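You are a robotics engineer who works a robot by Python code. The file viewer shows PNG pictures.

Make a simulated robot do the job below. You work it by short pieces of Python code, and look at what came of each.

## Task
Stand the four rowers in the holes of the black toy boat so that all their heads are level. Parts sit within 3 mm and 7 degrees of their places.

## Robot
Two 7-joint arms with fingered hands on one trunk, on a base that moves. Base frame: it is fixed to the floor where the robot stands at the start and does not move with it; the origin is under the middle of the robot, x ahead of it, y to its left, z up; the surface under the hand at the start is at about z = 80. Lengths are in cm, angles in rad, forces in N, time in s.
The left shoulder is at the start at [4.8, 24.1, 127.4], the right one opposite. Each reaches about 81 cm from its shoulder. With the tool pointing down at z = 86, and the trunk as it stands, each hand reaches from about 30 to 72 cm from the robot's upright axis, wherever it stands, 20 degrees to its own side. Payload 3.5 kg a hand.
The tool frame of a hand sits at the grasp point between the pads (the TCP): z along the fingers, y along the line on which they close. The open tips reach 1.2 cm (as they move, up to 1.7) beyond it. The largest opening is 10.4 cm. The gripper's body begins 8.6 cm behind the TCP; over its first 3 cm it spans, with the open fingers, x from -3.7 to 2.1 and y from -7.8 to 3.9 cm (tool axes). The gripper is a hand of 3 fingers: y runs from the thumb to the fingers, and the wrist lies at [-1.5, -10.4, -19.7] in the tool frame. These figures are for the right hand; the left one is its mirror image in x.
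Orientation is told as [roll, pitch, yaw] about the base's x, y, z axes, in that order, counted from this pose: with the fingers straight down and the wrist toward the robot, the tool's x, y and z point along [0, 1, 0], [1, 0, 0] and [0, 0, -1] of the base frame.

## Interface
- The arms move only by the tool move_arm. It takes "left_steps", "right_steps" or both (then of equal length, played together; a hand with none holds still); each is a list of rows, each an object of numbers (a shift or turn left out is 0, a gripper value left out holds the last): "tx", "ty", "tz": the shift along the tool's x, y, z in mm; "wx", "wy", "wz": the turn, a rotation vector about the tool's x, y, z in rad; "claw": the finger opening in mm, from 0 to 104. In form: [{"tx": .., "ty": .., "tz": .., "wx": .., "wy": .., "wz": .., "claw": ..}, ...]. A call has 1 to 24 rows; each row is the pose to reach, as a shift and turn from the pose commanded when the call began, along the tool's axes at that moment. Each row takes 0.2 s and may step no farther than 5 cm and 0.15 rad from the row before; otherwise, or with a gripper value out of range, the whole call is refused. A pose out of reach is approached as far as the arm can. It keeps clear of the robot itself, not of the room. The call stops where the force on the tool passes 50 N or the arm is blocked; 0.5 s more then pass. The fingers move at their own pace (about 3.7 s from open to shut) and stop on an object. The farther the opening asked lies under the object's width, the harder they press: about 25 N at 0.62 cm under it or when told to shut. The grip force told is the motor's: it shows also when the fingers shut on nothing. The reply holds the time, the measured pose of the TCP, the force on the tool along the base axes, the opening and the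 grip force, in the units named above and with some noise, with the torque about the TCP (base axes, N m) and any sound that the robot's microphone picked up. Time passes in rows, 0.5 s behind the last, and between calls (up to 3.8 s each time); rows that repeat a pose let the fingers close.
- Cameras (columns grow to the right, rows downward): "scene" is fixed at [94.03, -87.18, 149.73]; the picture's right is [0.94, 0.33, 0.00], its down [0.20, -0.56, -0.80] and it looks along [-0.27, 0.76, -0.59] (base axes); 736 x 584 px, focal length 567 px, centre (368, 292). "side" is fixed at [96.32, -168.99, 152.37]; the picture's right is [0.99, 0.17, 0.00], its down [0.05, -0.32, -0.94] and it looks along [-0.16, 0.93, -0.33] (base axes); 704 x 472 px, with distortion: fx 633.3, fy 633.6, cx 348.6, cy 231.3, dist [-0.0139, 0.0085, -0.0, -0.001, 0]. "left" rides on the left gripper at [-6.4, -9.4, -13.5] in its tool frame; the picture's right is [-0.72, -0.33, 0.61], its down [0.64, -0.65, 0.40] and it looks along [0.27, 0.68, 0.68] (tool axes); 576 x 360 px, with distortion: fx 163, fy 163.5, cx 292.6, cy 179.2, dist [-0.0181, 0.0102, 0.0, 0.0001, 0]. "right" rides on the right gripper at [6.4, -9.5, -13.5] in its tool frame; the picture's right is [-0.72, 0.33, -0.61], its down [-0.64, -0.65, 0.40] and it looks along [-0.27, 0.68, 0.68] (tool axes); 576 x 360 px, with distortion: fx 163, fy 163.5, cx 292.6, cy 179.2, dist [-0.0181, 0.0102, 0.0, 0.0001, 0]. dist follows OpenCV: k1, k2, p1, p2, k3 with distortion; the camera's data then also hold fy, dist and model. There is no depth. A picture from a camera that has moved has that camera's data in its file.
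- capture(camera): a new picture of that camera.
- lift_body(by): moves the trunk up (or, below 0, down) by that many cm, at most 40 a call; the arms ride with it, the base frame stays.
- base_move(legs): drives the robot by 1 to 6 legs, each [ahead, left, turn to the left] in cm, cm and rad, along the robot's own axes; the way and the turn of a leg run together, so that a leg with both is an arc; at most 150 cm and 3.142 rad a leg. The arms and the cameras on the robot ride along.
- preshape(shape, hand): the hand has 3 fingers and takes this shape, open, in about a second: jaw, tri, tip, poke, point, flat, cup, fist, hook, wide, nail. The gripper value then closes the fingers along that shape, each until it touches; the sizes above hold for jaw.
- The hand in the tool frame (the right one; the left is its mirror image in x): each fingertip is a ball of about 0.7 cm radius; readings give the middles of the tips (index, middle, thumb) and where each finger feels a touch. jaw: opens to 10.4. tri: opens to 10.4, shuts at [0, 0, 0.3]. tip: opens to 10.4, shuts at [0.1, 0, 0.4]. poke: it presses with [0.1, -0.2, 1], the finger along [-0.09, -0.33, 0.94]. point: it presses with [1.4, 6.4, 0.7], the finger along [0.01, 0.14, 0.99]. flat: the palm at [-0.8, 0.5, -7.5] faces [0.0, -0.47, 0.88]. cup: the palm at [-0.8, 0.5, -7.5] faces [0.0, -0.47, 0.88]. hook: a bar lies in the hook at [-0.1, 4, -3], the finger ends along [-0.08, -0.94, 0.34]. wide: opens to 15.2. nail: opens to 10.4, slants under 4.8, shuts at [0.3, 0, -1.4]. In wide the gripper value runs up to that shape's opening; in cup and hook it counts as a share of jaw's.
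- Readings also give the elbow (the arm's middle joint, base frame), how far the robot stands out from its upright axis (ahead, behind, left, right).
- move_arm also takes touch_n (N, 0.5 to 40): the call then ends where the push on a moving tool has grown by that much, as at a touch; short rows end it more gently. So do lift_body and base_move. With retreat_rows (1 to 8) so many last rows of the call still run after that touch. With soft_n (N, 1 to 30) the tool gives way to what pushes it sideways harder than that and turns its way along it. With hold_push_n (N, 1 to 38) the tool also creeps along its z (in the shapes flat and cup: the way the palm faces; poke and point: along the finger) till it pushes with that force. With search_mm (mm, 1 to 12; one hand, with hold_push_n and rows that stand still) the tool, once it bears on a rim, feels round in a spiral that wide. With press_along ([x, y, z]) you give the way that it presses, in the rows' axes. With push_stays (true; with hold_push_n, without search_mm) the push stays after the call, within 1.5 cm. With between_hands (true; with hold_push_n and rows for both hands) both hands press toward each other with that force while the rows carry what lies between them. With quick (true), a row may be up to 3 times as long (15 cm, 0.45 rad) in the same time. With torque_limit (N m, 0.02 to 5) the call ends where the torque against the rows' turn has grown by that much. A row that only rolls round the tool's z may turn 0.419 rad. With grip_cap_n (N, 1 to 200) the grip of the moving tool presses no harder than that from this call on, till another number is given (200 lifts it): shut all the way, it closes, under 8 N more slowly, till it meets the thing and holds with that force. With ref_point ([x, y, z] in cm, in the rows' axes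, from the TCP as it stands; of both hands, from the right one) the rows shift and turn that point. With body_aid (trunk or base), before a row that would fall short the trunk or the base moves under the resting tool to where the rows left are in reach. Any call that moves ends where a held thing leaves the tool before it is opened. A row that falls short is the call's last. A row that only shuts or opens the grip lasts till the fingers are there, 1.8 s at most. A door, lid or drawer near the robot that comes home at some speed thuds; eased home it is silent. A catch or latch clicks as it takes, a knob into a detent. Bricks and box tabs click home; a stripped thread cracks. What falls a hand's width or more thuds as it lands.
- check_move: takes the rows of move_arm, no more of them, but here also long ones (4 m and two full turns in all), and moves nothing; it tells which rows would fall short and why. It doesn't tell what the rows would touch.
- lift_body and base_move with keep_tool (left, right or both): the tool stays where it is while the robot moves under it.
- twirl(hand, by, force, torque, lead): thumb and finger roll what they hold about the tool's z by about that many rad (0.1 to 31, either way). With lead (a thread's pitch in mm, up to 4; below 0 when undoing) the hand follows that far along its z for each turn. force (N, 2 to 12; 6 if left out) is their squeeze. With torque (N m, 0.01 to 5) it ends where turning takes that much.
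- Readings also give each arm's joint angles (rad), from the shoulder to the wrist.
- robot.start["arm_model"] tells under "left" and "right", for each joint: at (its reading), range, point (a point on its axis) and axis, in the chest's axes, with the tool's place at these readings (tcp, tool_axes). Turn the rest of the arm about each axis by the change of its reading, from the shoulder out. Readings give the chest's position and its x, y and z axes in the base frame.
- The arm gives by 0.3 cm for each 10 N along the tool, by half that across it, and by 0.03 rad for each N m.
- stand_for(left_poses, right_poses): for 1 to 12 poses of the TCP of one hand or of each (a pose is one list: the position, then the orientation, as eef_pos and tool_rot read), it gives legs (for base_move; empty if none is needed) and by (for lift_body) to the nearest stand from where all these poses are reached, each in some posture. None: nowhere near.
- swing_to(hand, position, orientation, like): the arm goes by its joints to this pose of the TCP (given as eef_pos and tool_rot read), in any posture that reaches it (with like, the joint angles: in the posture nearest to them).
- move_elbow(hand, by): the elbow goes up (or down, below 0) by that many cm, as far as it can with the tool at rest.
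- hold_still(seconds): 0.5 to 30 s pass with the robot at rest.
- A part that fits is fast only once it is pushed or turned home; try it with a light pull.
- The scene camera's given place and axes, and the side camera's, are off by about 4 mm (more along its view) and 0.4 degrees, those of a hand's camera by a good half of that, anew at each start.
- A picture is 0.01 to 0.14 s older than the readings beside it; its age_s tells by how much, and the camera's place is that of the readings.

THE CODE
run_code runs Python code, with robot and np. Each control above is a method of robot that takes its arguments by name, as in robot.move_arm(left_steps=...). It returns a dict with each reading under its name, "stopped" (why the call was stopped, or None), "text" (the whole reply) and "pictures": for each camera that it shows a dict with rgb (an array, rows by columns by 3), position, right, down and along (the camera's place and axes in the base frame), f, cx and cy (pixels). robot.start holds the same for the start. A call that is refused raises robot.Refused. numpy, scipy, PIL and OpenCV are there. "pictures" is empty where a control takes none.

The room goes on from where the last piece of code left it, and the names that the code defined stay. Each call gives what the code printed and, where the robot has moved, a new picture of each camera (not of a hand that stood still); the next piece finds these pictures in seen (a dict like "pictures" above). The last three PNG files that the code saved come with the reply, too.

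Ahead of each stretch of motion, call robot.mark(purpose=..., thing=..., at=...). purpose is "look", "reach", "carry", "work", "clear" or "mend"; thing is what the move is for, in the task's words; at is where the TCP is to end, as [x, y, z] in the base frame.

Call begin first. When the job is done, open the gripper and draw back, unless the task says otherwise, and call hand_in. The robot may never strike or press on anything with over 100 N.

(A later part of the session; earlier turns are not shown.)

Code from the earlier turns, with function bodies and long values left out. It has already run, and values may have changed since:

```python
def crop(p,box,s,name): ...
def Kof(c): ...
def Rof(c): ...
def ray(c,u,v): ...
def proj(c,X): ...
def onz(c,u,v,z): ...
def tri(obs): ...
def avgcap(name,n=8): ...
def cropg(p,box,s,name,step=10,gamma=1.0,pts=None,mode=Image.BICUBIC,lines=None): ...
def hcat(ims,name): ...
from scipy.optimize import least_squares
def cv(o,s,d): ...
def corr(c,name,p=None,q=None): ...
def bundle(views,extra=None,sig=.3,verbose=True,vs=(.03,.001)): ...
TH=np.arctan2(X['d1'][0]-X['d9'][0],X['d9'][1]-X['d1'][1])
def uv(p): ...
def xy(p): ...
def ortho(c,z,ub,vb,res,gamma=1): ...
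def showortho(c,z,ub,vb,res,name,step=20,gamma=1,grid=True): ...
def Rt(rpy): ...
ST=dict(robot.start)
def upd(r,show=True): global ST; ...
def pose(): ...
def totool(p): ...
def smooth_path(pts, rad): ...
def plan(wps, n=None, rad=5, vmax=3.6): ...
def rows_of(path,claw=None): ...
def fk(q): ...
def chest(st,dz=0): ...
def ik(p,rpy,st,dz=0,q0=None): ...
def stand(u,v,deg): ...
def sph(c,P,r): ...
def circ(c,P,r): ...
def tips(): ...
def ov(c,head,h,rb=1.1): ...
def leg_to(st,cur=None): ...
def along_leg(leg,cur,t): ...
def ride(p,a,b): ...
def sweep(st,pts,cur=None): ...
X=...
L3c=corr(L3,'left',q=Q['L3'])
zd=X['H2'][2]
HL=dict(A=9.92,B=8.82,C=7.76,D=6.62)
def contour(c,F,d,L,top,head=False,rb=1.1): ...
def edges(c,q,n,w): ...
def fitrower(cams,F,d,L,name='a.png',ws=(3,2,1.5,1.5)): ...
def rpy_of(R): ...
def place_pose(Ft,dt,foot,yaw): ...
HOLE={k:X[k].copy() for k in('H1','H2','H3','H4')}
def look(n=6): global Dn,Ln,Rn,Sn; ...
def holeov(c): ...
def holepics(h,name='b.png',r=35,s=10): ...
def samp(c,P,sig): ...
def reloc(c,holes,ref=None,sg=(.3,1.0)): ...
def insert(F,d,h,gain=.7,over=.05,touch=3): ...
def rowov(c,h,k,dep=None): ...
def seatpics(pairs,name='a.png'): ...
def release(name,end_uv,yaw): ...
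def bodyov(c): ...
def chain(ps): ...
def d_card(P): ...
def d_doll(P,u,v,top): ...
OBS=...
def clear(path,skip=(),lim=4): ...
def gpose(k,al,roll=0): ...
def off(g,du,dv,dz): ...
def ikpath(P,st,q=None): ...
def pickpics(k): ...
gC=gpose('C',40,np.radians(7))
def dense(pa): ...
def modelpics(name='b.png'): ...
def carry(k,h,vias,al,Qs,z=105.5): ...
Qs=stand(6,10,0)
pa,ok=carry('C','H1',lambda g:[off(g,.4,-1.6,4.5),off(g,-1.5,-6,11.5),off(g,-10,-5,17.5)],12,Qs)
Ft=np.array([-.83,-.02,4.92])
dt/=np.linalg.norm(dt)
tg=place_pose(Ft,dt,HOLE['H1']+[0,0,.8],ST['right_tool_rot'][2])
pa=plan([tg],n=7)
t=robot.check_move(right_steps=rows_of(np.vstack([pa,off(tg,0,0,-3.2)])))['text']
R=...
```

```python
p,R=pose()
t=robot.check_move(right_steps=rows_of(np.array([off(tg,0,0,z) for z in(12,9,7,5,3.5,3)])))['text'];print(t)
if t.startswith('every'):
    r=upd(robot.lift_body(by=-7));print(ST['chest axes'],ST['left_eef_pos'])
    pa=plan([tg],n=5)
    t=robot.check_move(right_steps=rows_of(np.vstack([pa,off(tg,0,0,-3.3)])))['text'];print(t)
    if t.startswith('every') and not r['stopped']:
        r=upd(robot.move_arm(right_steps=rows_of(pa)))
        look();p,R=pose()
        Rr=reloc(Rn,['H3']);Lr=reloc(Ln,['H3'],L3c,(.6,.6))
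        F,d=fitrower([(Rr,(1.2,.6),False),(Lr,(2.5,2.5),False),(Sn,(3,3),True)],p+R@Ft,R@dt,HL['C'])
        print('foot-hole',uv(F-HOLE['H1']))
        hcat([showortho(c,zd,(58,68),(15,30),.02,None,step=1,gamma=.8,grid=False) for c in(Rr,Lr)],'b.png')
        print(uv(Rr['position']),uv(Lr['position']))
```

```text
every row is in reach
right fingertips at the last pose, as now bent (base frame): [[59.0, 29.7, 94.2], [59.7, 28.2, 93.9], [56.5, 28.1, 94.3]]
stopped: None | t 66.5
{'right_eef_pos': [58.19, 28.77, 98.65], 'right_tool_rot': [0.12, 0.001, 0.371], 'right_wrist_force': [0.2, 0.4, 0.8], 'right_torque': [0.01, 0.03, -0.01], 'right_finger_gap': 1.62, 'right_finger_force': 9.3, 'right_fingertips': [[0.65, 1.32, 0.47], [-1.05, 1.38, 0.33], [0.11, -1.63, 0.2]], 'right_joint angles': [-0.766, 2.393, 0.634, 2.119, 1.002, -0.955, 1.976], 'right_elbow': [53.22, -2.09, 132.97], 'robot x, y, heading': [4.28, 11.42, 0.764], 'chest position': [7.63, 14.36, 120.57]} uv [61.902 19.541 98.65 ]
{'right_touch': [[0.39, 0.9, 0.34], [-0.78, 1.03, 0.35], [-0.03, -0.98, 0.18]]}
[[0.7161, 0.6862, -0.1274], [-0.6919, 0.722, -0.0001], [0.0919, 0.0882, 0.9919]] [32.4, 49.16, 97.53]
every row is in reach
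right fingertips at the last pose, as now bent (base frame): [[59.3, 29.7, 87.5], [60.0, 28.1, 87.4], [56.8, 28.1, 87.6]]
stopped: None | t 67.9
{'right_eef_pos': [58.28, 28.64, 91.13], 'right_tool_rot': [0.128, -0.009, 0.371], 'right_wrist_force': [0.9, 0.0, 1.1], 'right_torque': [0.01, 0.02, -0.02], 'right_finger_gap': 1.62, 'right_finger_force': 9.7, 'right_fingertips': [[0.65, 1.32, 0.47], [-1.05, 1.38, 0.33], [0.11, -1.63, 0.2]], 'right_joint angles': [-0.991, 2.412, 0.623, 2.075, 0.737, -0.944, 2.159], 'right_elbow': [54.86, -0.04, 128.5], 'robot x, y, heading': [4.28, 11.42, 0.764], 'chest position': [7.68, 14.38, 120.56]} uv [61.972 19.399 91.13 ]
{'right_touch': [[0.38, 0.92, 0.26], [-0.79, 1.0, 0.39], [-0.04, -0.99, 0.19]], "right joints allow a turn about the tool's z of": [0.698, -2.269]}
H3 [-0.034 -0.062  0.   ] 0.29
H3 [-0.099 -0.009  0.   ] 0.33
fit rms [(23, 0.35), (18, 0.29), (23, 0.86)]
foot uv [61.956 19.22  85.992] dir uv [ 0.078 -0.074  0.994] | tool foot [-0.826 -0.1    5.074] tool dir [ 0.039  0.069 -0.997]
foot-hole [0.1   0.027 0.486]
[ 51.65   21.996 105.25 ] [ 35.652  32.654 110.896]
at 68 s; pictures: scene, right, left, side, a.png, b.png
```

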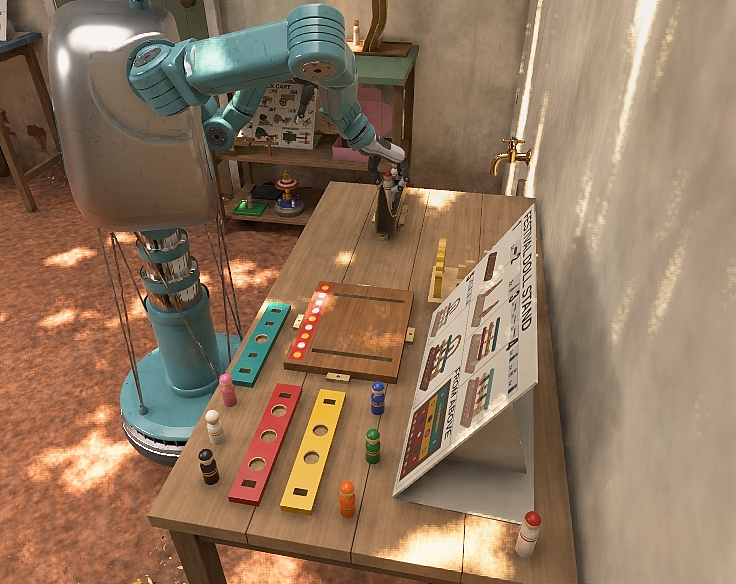

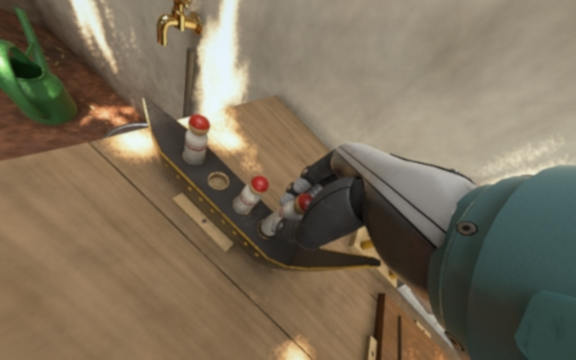

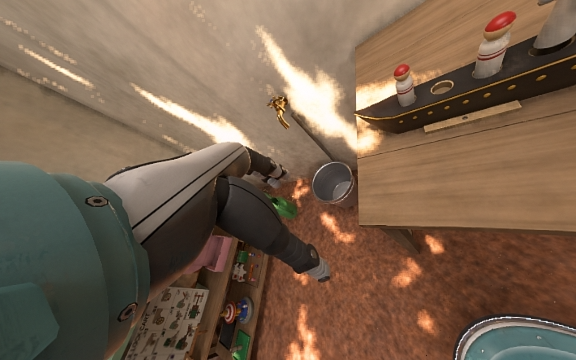

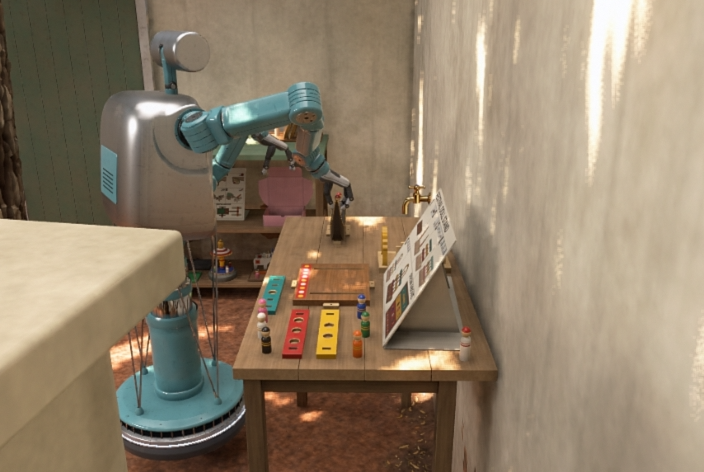

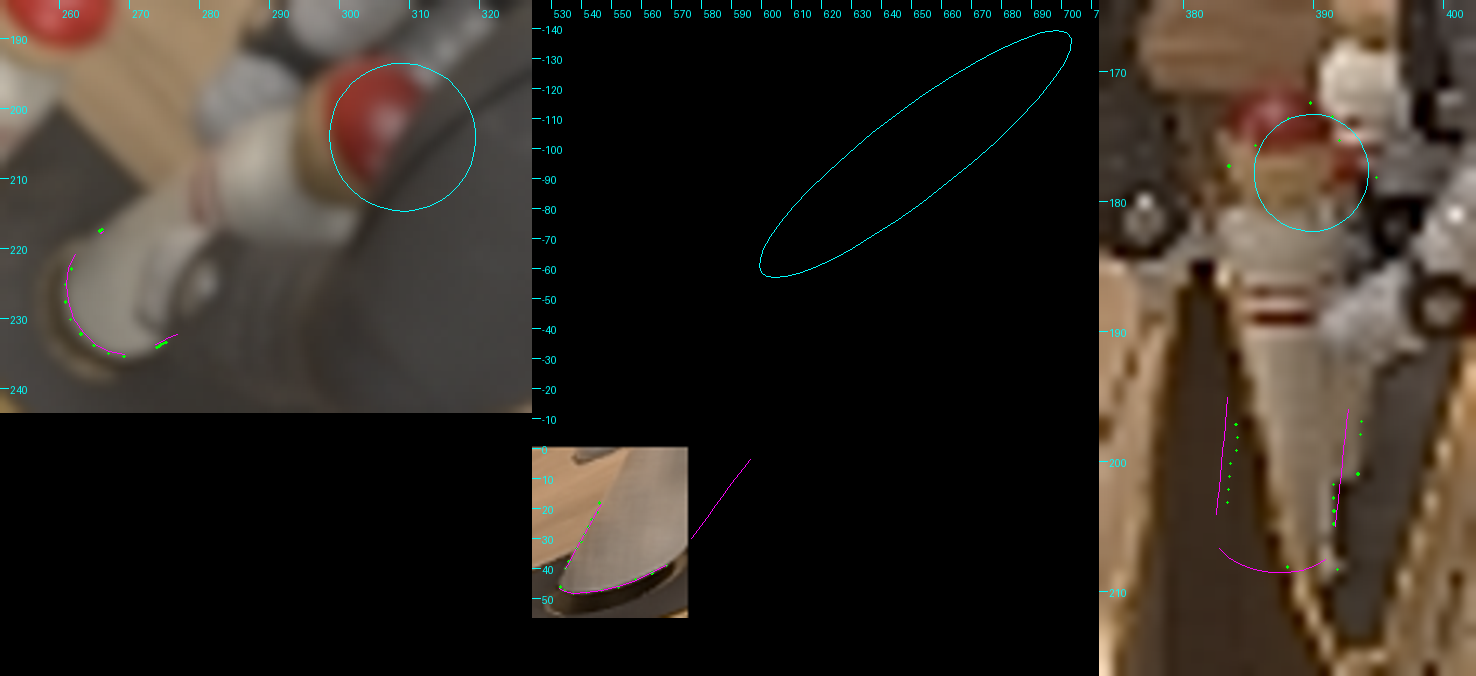

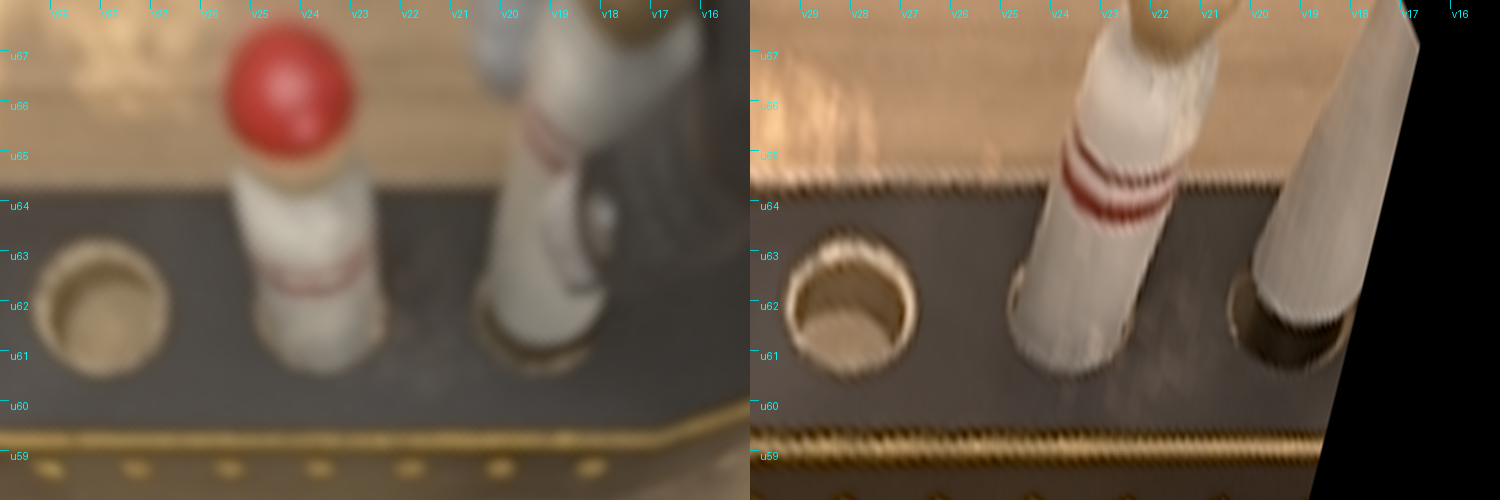

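```python
def fit2(cams,heads,F,d,L):
    x=np.r_[F,d[0]/d[2],d[1]/d[2]]
    for w in(3,2,1.5):
        E=[]
        for c,top in cams:
            q,n=contour(c,x[:3],np.r_[x[3:],1],L,top);E.append((*edges(c,q,n,w),n))
        def f(x,sep=False):
            dd=np.r_[x[3:],1];dd/=np.linalg.norm(dd)
            r=[((contour(c,x[:3],dd,L,top)[0]-e)*n).sum(1)[ok] for (c,top),(e,ok,n) in zip(cams,E)]+[4*(proj(c,x[:3]+L*dd)-q) for c,q in heads]
            return r if sep else np.concatenate(r)
        x=least_squares(f,x,loss='soft_l1',f_scale=1).x
    print([round(float(np.sqrt((r**2).mean())),2) for r in f(x,True)]);d=np.r_[x[3:],1];d/=np.linalg.norm(d)
    print('foot',uv(x[:3]),'dir',uv(d),'tool',totool(x[:3]),d@pose()[1]);return x[:3],d
p,R=pose()
print(uv(tri([(Rr,303.8,203.3),(Sn,387.3,176.4)])[0]))
F,d=fit2([(Rr,(1.2,.6)),(Lr,(2.5,2.5))],[(Rr,(303.8,203.3)),(Sn,(387.3,176.4))],p+R@Ft,R@dt,HL['C'])
print('foot-hole',uv(F-HOLE['H1']))
hcat([cropg(c,bx,s,None,gamma=.8,lines=[(sph(c,F+d*HL['C'],1.02),(0,255,255)),(circ(c,F,1.1),(255,0,255)),(circ(c,F+d*(HL['C']-2.85),1.1),(255,255,0)),(circ(c,HOLE['H1'],1.33),(0,255,0))]) for c,bx,s in((Rr,(250,185,320,245),9),(Lr,(520,0,576,62),9),(Sn,(377,165,399,215),13))],'a.png')
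```

```text
[61.944 19.126 93.83 ]
[0.27, 0.3, 0.41, 1.57]
foot [61.903 19.198 86.12 ] dir [ 0.009 -0.006  1.   ] tool [-0.82  -0.155  4.945] [ 0.12   0.016 -0.993]
foot-hole [0.047 0.004 0.614]
at 68 s; pictures: a.png
```

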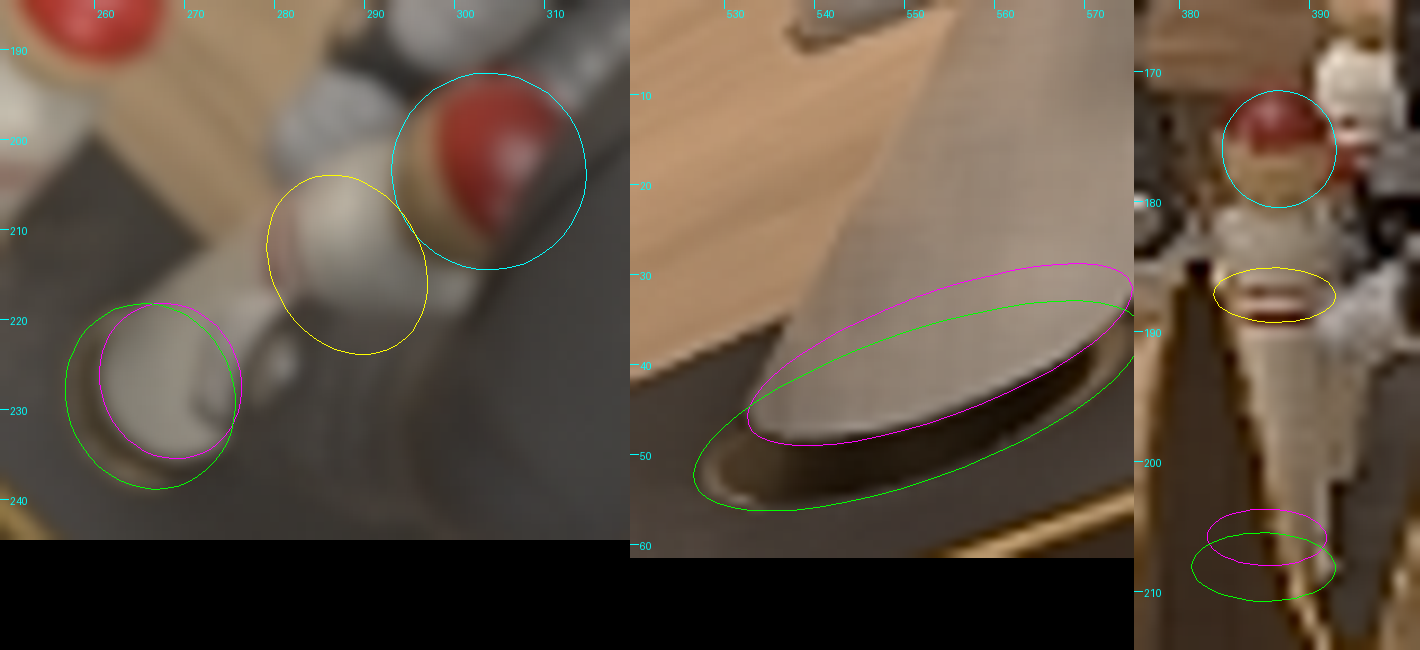

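```python
r=insert(F,d,'H1',over=.06)
look();seatpics([('H2','A'),('H4','B'),('H1','C')])
```

```text
rows 10 end [58.201 28.646 88.205  0.122 -0.014  0.371]
stopped: None | t 70.1
{'right_eef_pos': [58.16, 28.54, 88.43], 'right_tool_rot': [0.128, -0.011, 0.371], 'right_wrist_force': [0.4, 0.0, 2.0], 'right_torque': [0.04, -0.02, -0.03], 'right_finger_gap': 1.64, 'right_finger_force': 9.9, 'right_fingertips': [[0.56, 1.34, 0.31], [-1.05, 1.38, 0.44], [0.04, -1.49, 0.18]], 'right_joint angles': [-1.086, 2.429, 0.63, 2.04, 0.651, -0.946, 2.218], 'right_elbow': [55.41, 1.43, 126.63], 'robot x, y, heading': [4.28, 11.43, 0.764], 'chest position': [7.66, 14.39, 120.56]} uv [61.838 19.319 88.43 ]
{'right_touch': [[0.29, 0.86, 0.29], [-0.83, 1.04, 0.45], [0.07, -1.01, 0.18]], "right joints allow a turn about the tool's z of": [0.524, -2.094]}
at 70 s; pictures: scene, right, side, a.png
```

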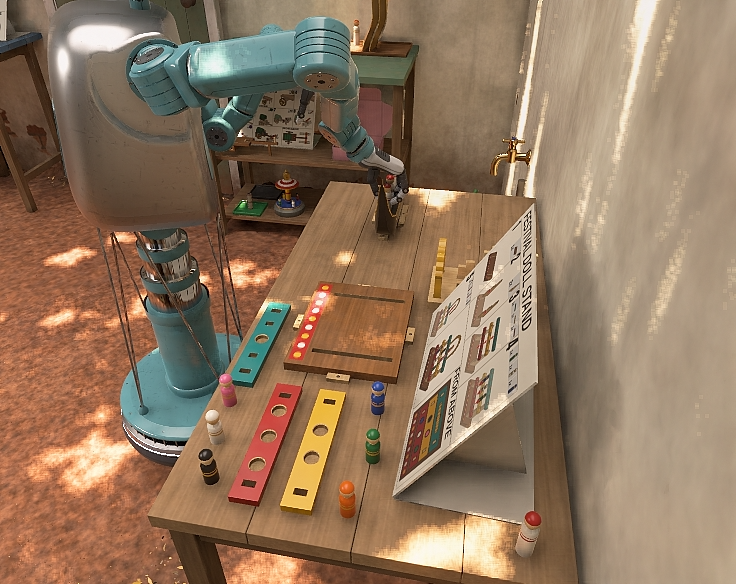

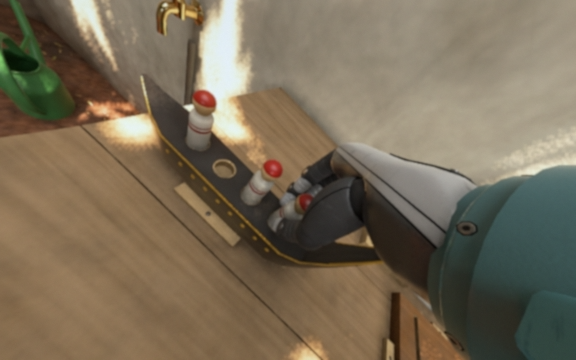

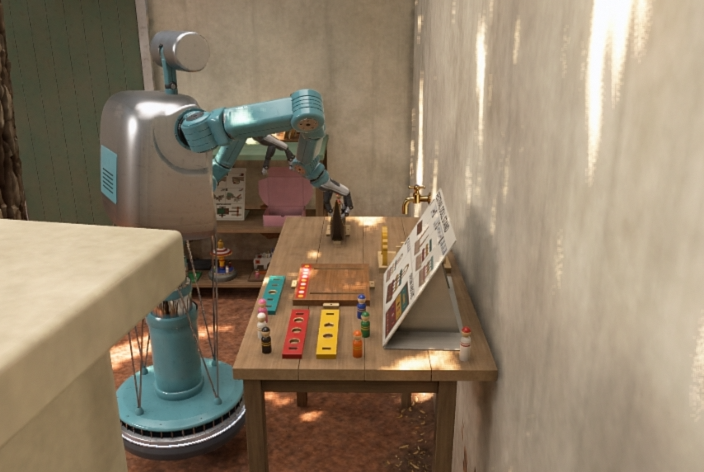

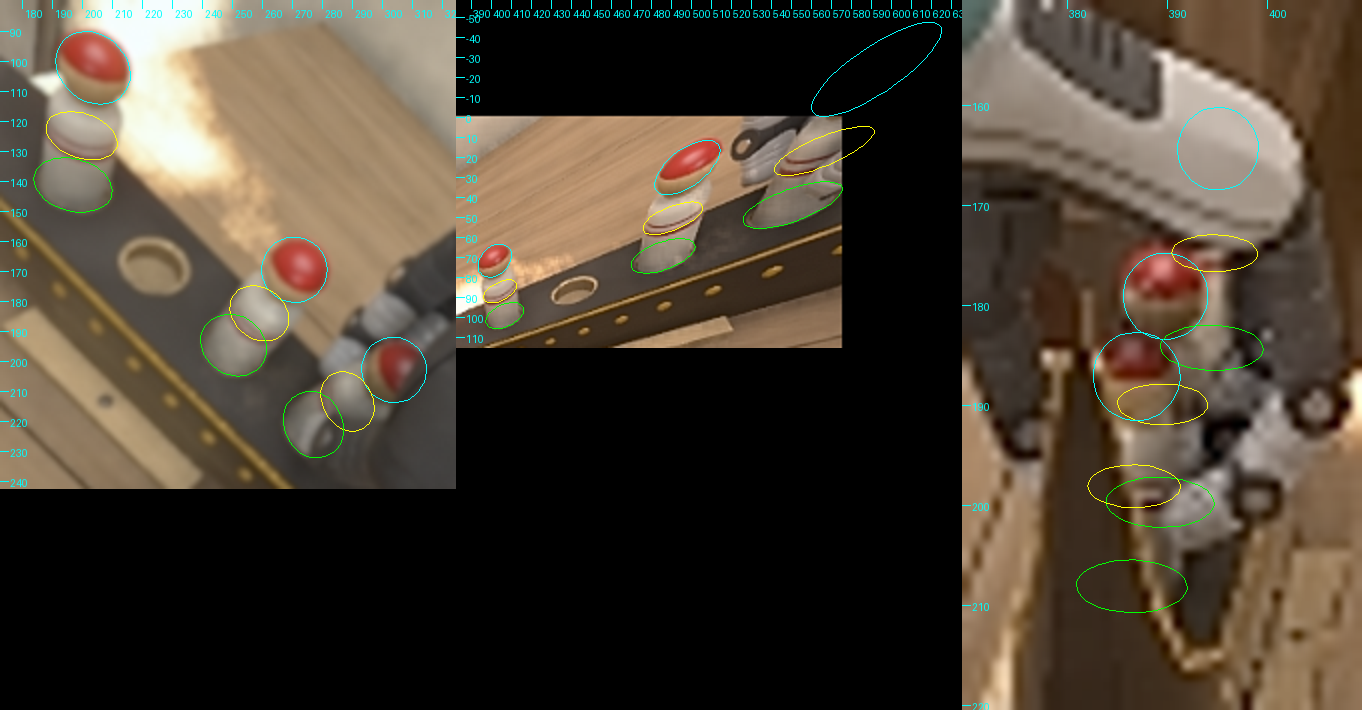

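```python
OBS['H1']=(lambda P,q=uv(HOLE['H1']):d_doll(P,q[0],q[1],92.1))
cur=np.array(ST['robot x, y, heading'])
def W(u,v,z,al,ro=0): return np.r_[xy([u,v,z]),ro,0,TH+np.radians(al)]
def tocur(q,st,cur): return np.r_[ride(q[:3],st,cur),q[3],q[4],q[5]+cur[2]-st[2]]
gD=gpose('D',32)
print('D clear',clear([off(gD,0,-.0*z,z) for z in np.linspace(0,6,10)],'BCD'),clear([off(gD,0,-.3*z,z) for z in np.linspace(0,12,10)],'BCD'))
for al in(-10,0,10): print(al,clear([W(61.87,28.2,z,al) for z in np.linspace(88,96,9)],'BCD'))
p,R=pose();g0=np.r_[p,ST['right_tool_rot']]
for Hh in(40,45):
  PD=stand(21,-23,Hh)
  a=[off(g0,0,.5,13),W(58,14,103,15)]
  print('after drive',uv(ride(a[-1][:3],cur,PD)),'left',uv(ride(ST['left_eef_pos'],cur,PD)))
  b=[tocur(q,PD,cur) for q in(W(77.5,-64.5,101,30),off(gD,-1,-3.5,11),off(gD,0,-.3,6),gD,off(gD,0,-.8,5),off(gD,-6,-5,11),W(76,-63,100,25))]
  for Q1 in(stand(7,3,45),stand(5,12,35),stand(6,19,35),stand(6,19,Hh)):
    c=[tocur(W(61.87,28.2,z,3),Q1,cur) for z in(103,87.5)]
    t=robot.check_move(right_steps=rows_of(np.array(a+b+c)))['text'].split('\n')[0];print(Hh,uv([*Q1[:2],0]),t)
```

```text
D clear [(1.6, 'mid', 'wall'), (2.6, 'cam', 'card'), (2.7, 'palm', 'wall'), (2.8, 'idx', 'wall'), (3.1, 'palm', 'card')] [(1.6, 'mid', 'wall'), (2.6, 'cam', 'card'), (2.7, 'palm', 'wall'), (2.8, 'idx', 'wall')]
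-10 [(2.2, 'mid', 'H2'), (2.5, 'thumb', 'H4'), (3.2, 'idx', 'H4'), (3.7, 'palm', 'H2'), (3.8, 'idx', 'H2')]
0 [(2.7, 'mid', 'H2'), (2.8, 'idx', 'H4'), (3.0, 'thumb', 'H4'), (3.5, 'thumb', 'H2'), (3.9, 'palm', 'H2')]
10 [(2.3, 'idx', 'H4'), (3.1, 'thumb', 'H2'), (3.2, 'mid', 'H2'), (3.5, 'thumb', 'H4'), (3.9, 'mid', 'H4')]
after drive [ 72.531 -15.107 103.   ] left [51.579 12.745 97.55 ]
40 [7. 3. 0.] right hand would fall short: row 10, 11 (row 10: joint 1, 2 at its end (1 is at the shoulder); short by 0.6 cm and 0.0 rad; another posture of the arm reaches the last pose; with body_aid the robot looks for a place from which the rows are in reach)
40 [ 5. 12.  0.] right hand would fall short: row 11 (row 11: joint 1, 2 at its end (1 is at the shoulder); short by 13.6 cm and 0.0 rad; another posture of the arm reaches the last pose; with body_aid the robot looks for a place from which the rows are in reach)
40 [ 6. 19.  0.] every row is in reach
40 [ 6. 19.  0.] every row is in reach
after drive [ 71.647 -10.646 103.   ] left [48.347 15.274 97.55 ]
45 [7. 3. 0.] right hand would fall short: row 3 (row 3: joint 4 at its end (1 is at the shoulder); short by 44.4 cm and 0.07 rad; another posture of the arm reaches the last pose; with body_aid the robot looks for a place from which the rows are in reach)
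45 [ 5. 12.  0.] right hand would fall short: row 3, 10 (row 3: joint 4 at its end (1 is at the shoulder); short by 44.4 cm and 0.07 rad; another posture of the arm reaches the last pose; with body_aid the robot looks for a place from which the rows are in reach)
45 [ 6. 19.  0.] right hand would fall short: row 3, 10 (row 3: joint 4 at its end (1 is at the shoulder); short by 44.4 cm and 0.07 rad; another posture of the arm reaches the last pose; with body_aid the robot looks for a place from which the rows are in reach)
45 [ 6. 19.  0.] right hand would fall short: row 3 (row 3: joint 4 at its end (1 is at the shoulder); short by 44.4 cm and 0.07 rad; another posture of the arm reaches the last pose; with body_aid the robot looks for a place from which the rows are in reach)
at 70 s; pictures: scene, side
```

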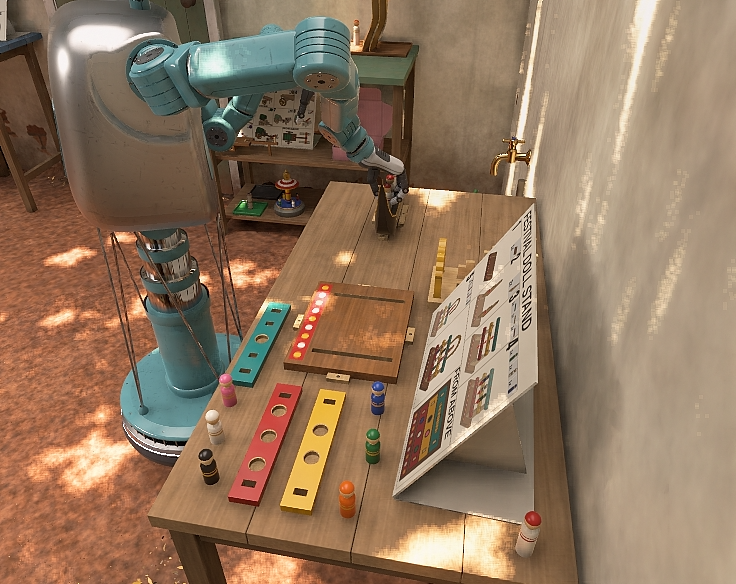

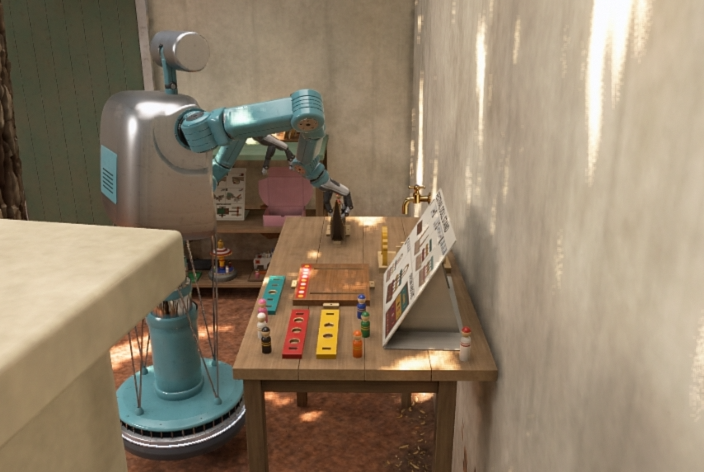

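```python
e=W(61,8,103.5,15)
robot.mark(purpose='clear',thing='third tallest rower',at=[float(v) for v in e[:3]])
v=off(g0,0,0,13.5);v[3]*=.5
pa=plan([v,e],rad=4);cl=clear(dense(pa),('B','C','D','H1'));t=robot.check_move(right_steps=rows_of(pa,44))['text'];print(cl,t)
PD=stand(21,-23,40)
if t.startswith('every') and cl[0][0]>1.5:
    r=upd(robot.move_arm(right_steps=[dict(claw=44.)]+rows_of(pa,44)))
    look();seatpics([('H2','A'),('H4','B'),('H1','C')])
    sweep(PD,[ST['right_eef_pos'],ST['left_eef_pos']])
    if not r['stopped']:
        robot.mark(purpose='reach',thing='shortest rower',at=[float(v) for v in gD[:3]])
        r=upd(robot.base_move(legs=[leg_to(PD)]))
        preD=off(gD,0,-.3,6)
        pa=plan([W(78,-65,101,30),off(gD,-1,-4,11),preD],rad=[5,4],n=22)
        print(clear(dense(pa),'BC'),robot.check_move(right_steps=rows_of(np.vstack([pa,gD]),44))['text'])
```

```text
[(2.2, 'idx', 'H2'), (2.9, 'palm', 'stern'), (2.9, 'thumb', 'stern'), (3.2, 'mid', 'stern'), (3.8, 'mid', 'H2')] every row is in reach
right fingertips at the last pose, as now bent (base frame): [[60.0, 18.4, 103.0], [60.8, 16.9, 103.0], [57.7, 16.8, 103.1]]
stopped: None | t 73.9
{'right_eef_pos': [58.9, 17.32, 103.32], 'right_tool_rot': [-0.007, -0.001, 0.412], 'right_wrist_force': [-0.1, 0.5, -0.4], 'right_torque': [0.01, -0.01, -0.03], 'right_finger_gap': 4.32, 'right_finger_force': 0.0, 'right_fingertips': [[0.6, 2.9, 0.42], [-1.05, 2.92, 0.37], [-0.01, -3.03, 0.35]], 'right_joint angles': [-0.386, 1.993, 0.478, 2.346, 1.103, -1.168, 1.539], 'right_elbow': [50.93, -14.66, 130.72], 'robot x, y, heading': [4.28, 11.43, 0.764], 'chest position': [7.68, 14.41, 120.54]} uv [ 60.855   8.117 103.32 ]
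{"right joints allow a turn about the tool's z of": [1.92, -4.014]}
leg [ -8.559 -35.848   0.088]
0.0 [ 6.  10.6] [ 60.9   8.1 103.3] [39.6 43.6 97.5]
0.2 [8.7 3.8] [ 63.7   2.2 103.3] [41.8 37.3 97.5]
0.4 [11.6 -3. ] [ 66.6  -3.6 103.3] [44.1 31.1 97.5]
0.6 [14.6 -9.7] [ 69.6  -9.3 103.3] [46.5 25.  97.5]
0.8 [ 17.8 -16.4] [ 72.7 -15.1 103.3] [49.  18.8 97.5]
1.0 [ 21. -23.] [ 75.9 -20.7 103.3] [51.6 12.8 97.5]
stopped: None | t 76.3
{'right_eef_pos': [78.02, -8.62, 103.35], 'right_tool_rot': [-0.006, -0.001, 0.5], 'right_wrist_force': [0.4, 0.2, 0.0], 'right_torque': [0.01, 0.01, 0.03], 'right_finger_gap': 4.32, 'right_finger_force': 0.0, 'right_fingertips': [[0.6, 2.9, 0.42], [-1.05, 2.92, 0.37], [-0.01, -3.03, 0.35]], 'right_joint angles': [-0.387, 1.995, 0.478, 2.346, 1.103, -1.168, 1.539], 'right_elbow': [72.72, -41.61, 131.04], 'robot x, y, heading': [24.31, -19.61, 0.85], 'chest position': [27.24, -16.09, 120.41]} uv [ 75.787 -20.439 103.35 ]
[(1.6, 'mid', 'wall'), (2.0, 'idx', 'D'), (2.1, 'mid', 'D'), (2.3, 'thumb', 'D'), (2.7, 'palm', 'wall')] every row is in reach
right fingertips at the last pose, as now bent (base frame): [[102.1, -41.5, 83.2], [103.2, -42.8, 83.2], [98.1, -45.8, 83.3]]
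at 76 s; pictures: scene, right, left, side, a.png
```

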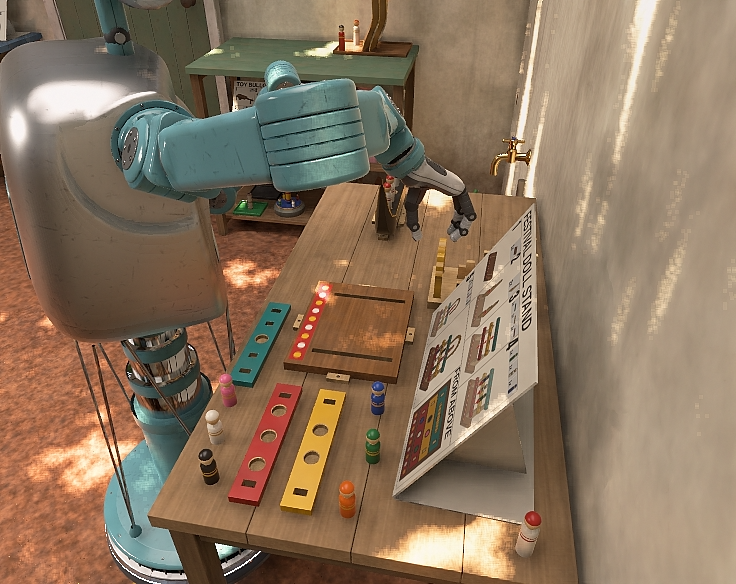

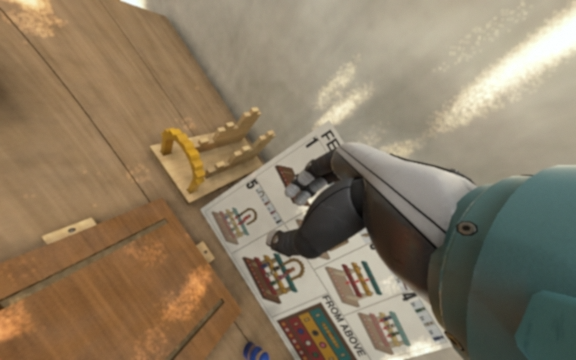

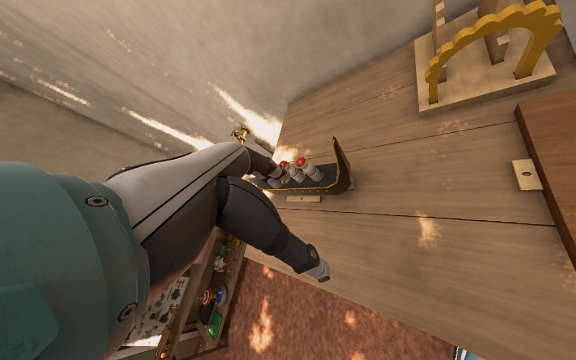

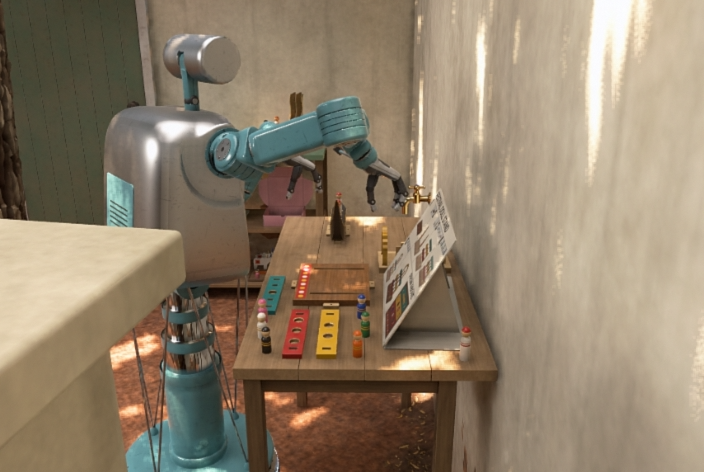

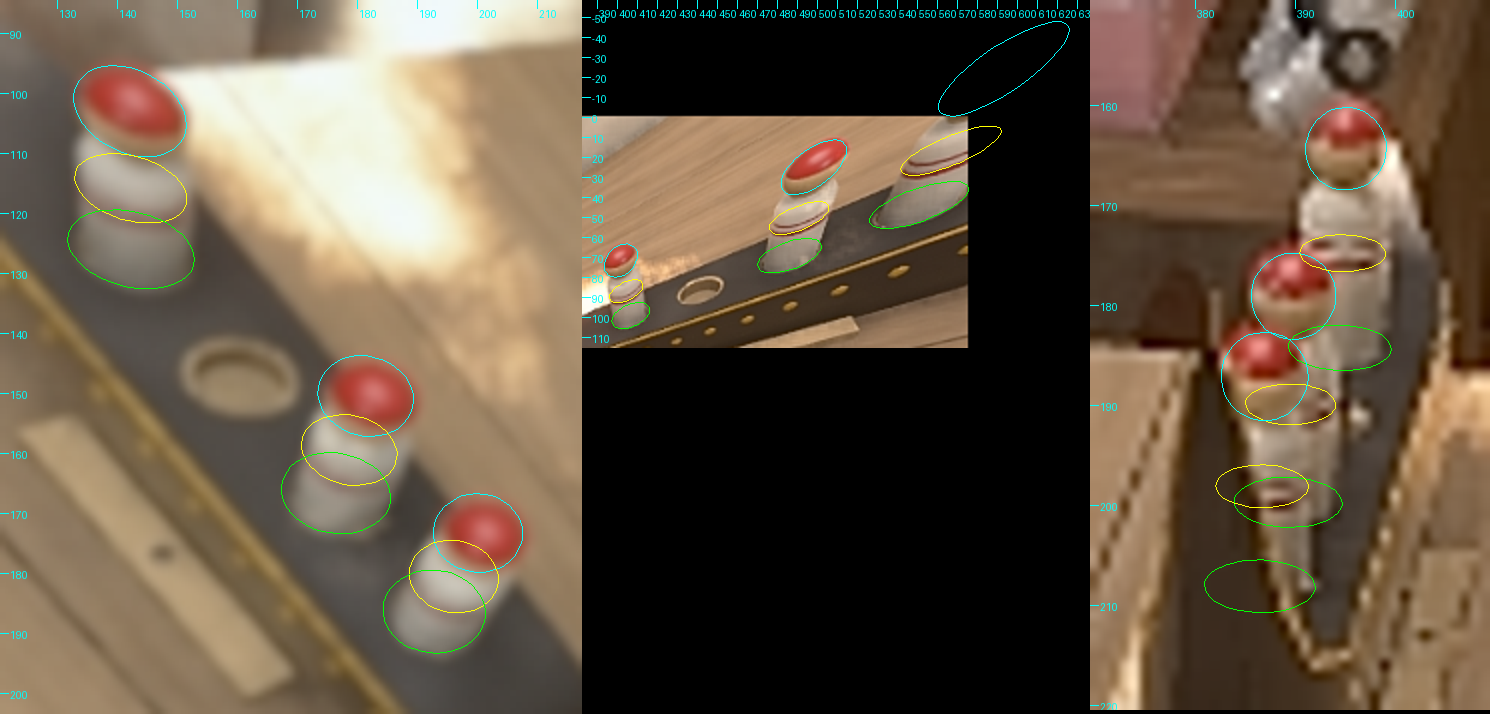

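```python
r=upd(robot.move_arm(right_steps=rows_of(pa,44)))
pickpics('D');modelpics()
```

```text
stopped: None | t 81.0
{'right_eef_pos': [100.46, -44.13, 89.61], 'right_tool_rot': [-0.003, -0.001, 0.709], 'right_wrist_force': [0.1, -0.3, 0.3], 'right_torque': [0.01, 0.01, -0.03], 'right_finger_gap': 4.32, 'right_finger_force': 0.0, 'right_fingertips': [[0.6, 2.9, 0.42], [-1.05, 2.92, 0.37], [-0.01, -3.03, 0.35]], 'right_joint angles': [-0.141, 1.021, 0.873, 1.094, 1.267, -1.26, -0.749], 'right_elbow': [65.54, -49.54, 106.43], 'robot x, y, heading': [24.46, -19.87, 0.852], 'chest position': [27.3, -16.29, 120.57]} uv [ 92.538 -58.961  89.61 ]
{"right joints allow a turn about the tool's z of": [2.618, -0.349]}
at 81 s; pictures: scene, right, side, a.png, b.png
```

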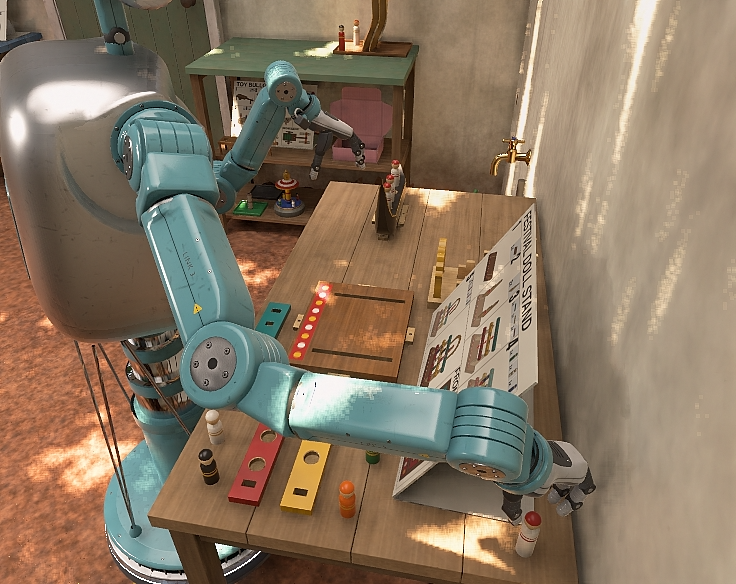

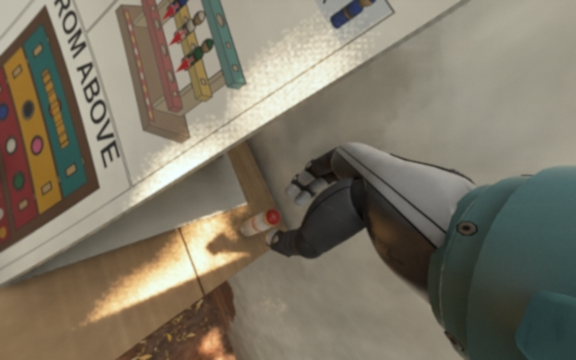

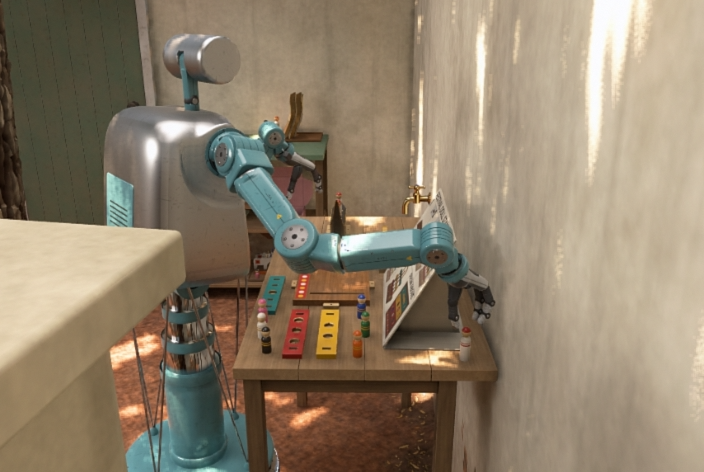

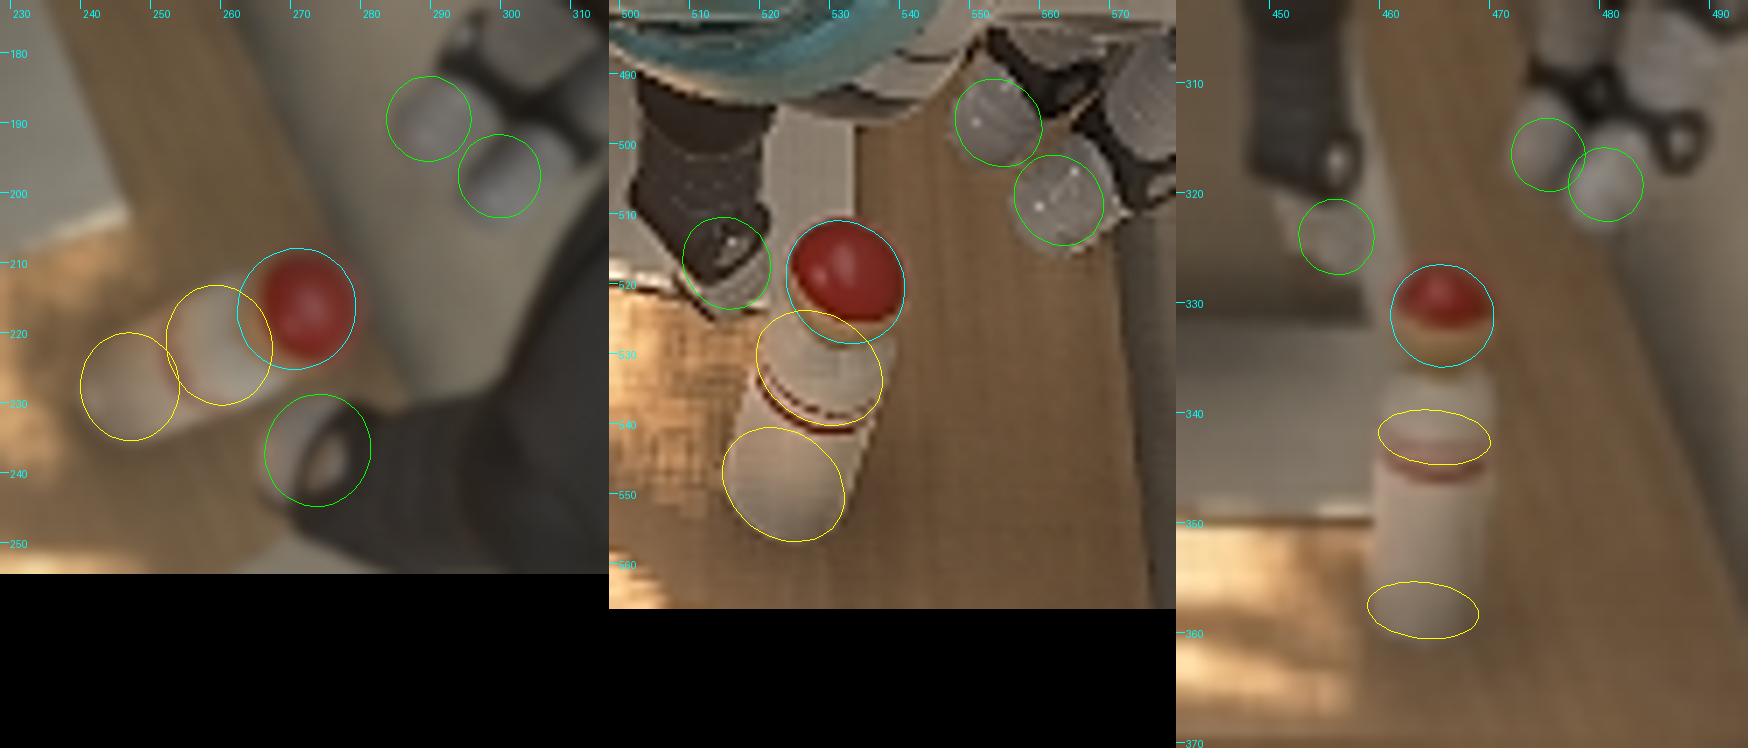

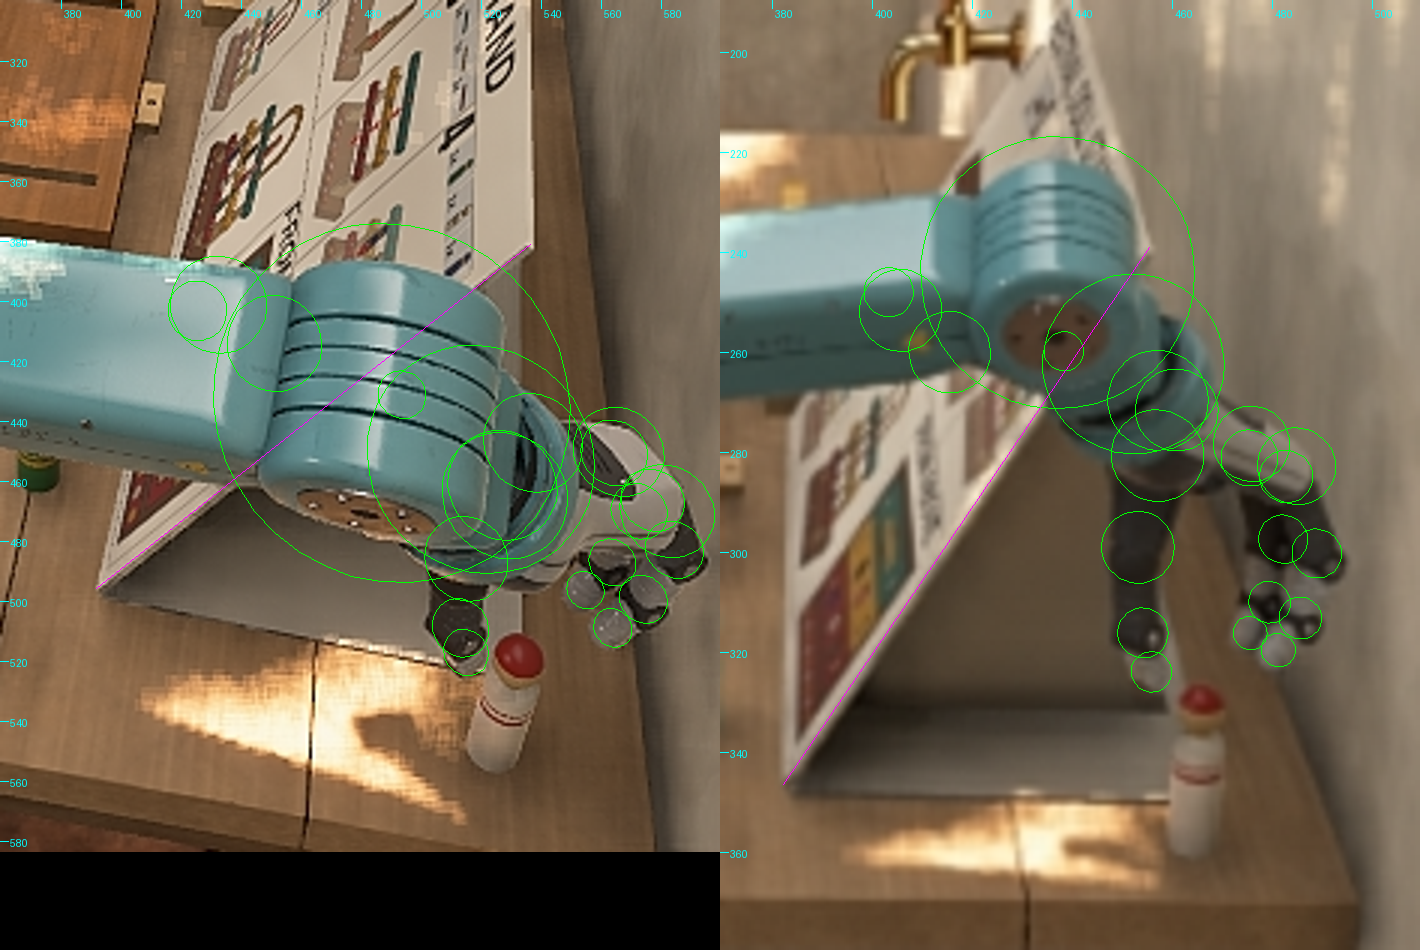

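```python
g=off(gD,0,.03,.38)
r=upd(robot.move_arm(right_steps=rows_of(plan([g],n=5),[44,44,40,36,32])))
if not r['stopped'] and np.abs(np.array(ST['right_eef_pos'])-g[:3]).max()<.3:
    r=upd(robot.move_arm(right_steps=[dict(claw=13)],grip_cap_n=14))
pickpics('D')
p,R=pose();g0=np.r_[p,ST['right_tool_rot']];cur=np.array(ST['robot x, y, heading'])
Ft=totool([X['D'][0],X['D'][1],80]);dt=np.array([0,0,1.])@R;print(Ft,dt)
a=[off(g0,0,-.8,5),off(g0,-5,-5,10),W(78,-63,99,22)]
for Q1 in(stand(7,3,40),stand(4,8,40),stand(6,19,40)):
  for mid in([],[W(66,-5,101,8)]):
    c=[tocur(q,Q1,cur) for q in mid+[W(61.87,28.2,z,3) for z in(103,87.5)]]
    t=robot.check_move(right_steps=rows_of(np.array(a+c)))['text'].split('\n')[0];print(uv([*Q1[:2],0]),len(mid),t)
```

```text
stopped: None | t 82.5
{'right_eef_pos': [100.21, -43.93, 83.97], 'right_tool_rot': [-0.002, 0.0, 0.717], 'right_wrist_force': [0.1, -0.9, -1.2], 'right_torque': [0.0, -0.01, -0.01], 'right_finger_gap': 3.14, 'right_finger_force': 0.1, 'right_fingertips': [[0.58, 2.29, 0.37], [-1.14, 2.34, 0.37], [0.03, -2.27, 0.3]], 'right_joint angles': [-0.073, 0.958, 0.778, 0.995, 1.264, -1.164, -0.857], 'right_elbow': [65.53, -48.42, 104.78], 'robot x, y, heading': [24.46, -19.86, 0.852], 'chest position': [27.3, -16.28, 120.57]} uv [ 92.321 -58.725  83.97 ]
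{"right joints allow a turn about the tool's z of": [2.618, -0.349]}
stopped: None | t 84.1
{'right_eef_pos': [100.22, -43.94, 83.99], 'right_tool_rot': [-0.002, 0.0, 0.717], 'right_wrist_force': [-0.5, -0.3, -0.4], 'right_torque': [0.01, 0.0, 0.01], 'right_finger_gap': 1.52, 'right_finger_force': 7.0, 'right_fingertips': [[0.57, 1.24, 0.44], [-1.07, 1.38, 0.41], [-0.04, -1.59, 0.27]], 'right_joint angles': [-0.073, 0.958, 0.78, 0.997, 1.264, -1.164, -0.857], 'right_elbow': [65.53, -48.42, 104.78], 'robot x, y, heading': [24.46, -19.87, 0.852], 'chest position': [27.3, -16.28, 120.57]} uv [ 92.33  -58.737  83.99 ]
{'left_mean force': [-0.08, -0.05, 0.07], 'right_mean force': [0.2, -0.22, 0.08], 'right_touch': [[0.25, 0.88, 0.47], [-0.84, 0.85, 0.35], [0.03, -1.09, 0.28]], "right joints allow a turn about the tool's z of": [2.618, -0.349]}
[-0.107  0.06   3.99 ] [-0.002  0.    -1.   ]
[7. 3. 0.] 0 every row is in reach
[7. 3. 0.] 1 every row is in reach
[4. 8. 0.] 0 every row is in reach
[4. 8. 0.] 1 every row is in reach
[ 6. 19.  0.] 0 every row is in reach
[ 6. 19.  0.] 1 every row is in reach
at 84 s; pictures: scene, right, side, a.png
```

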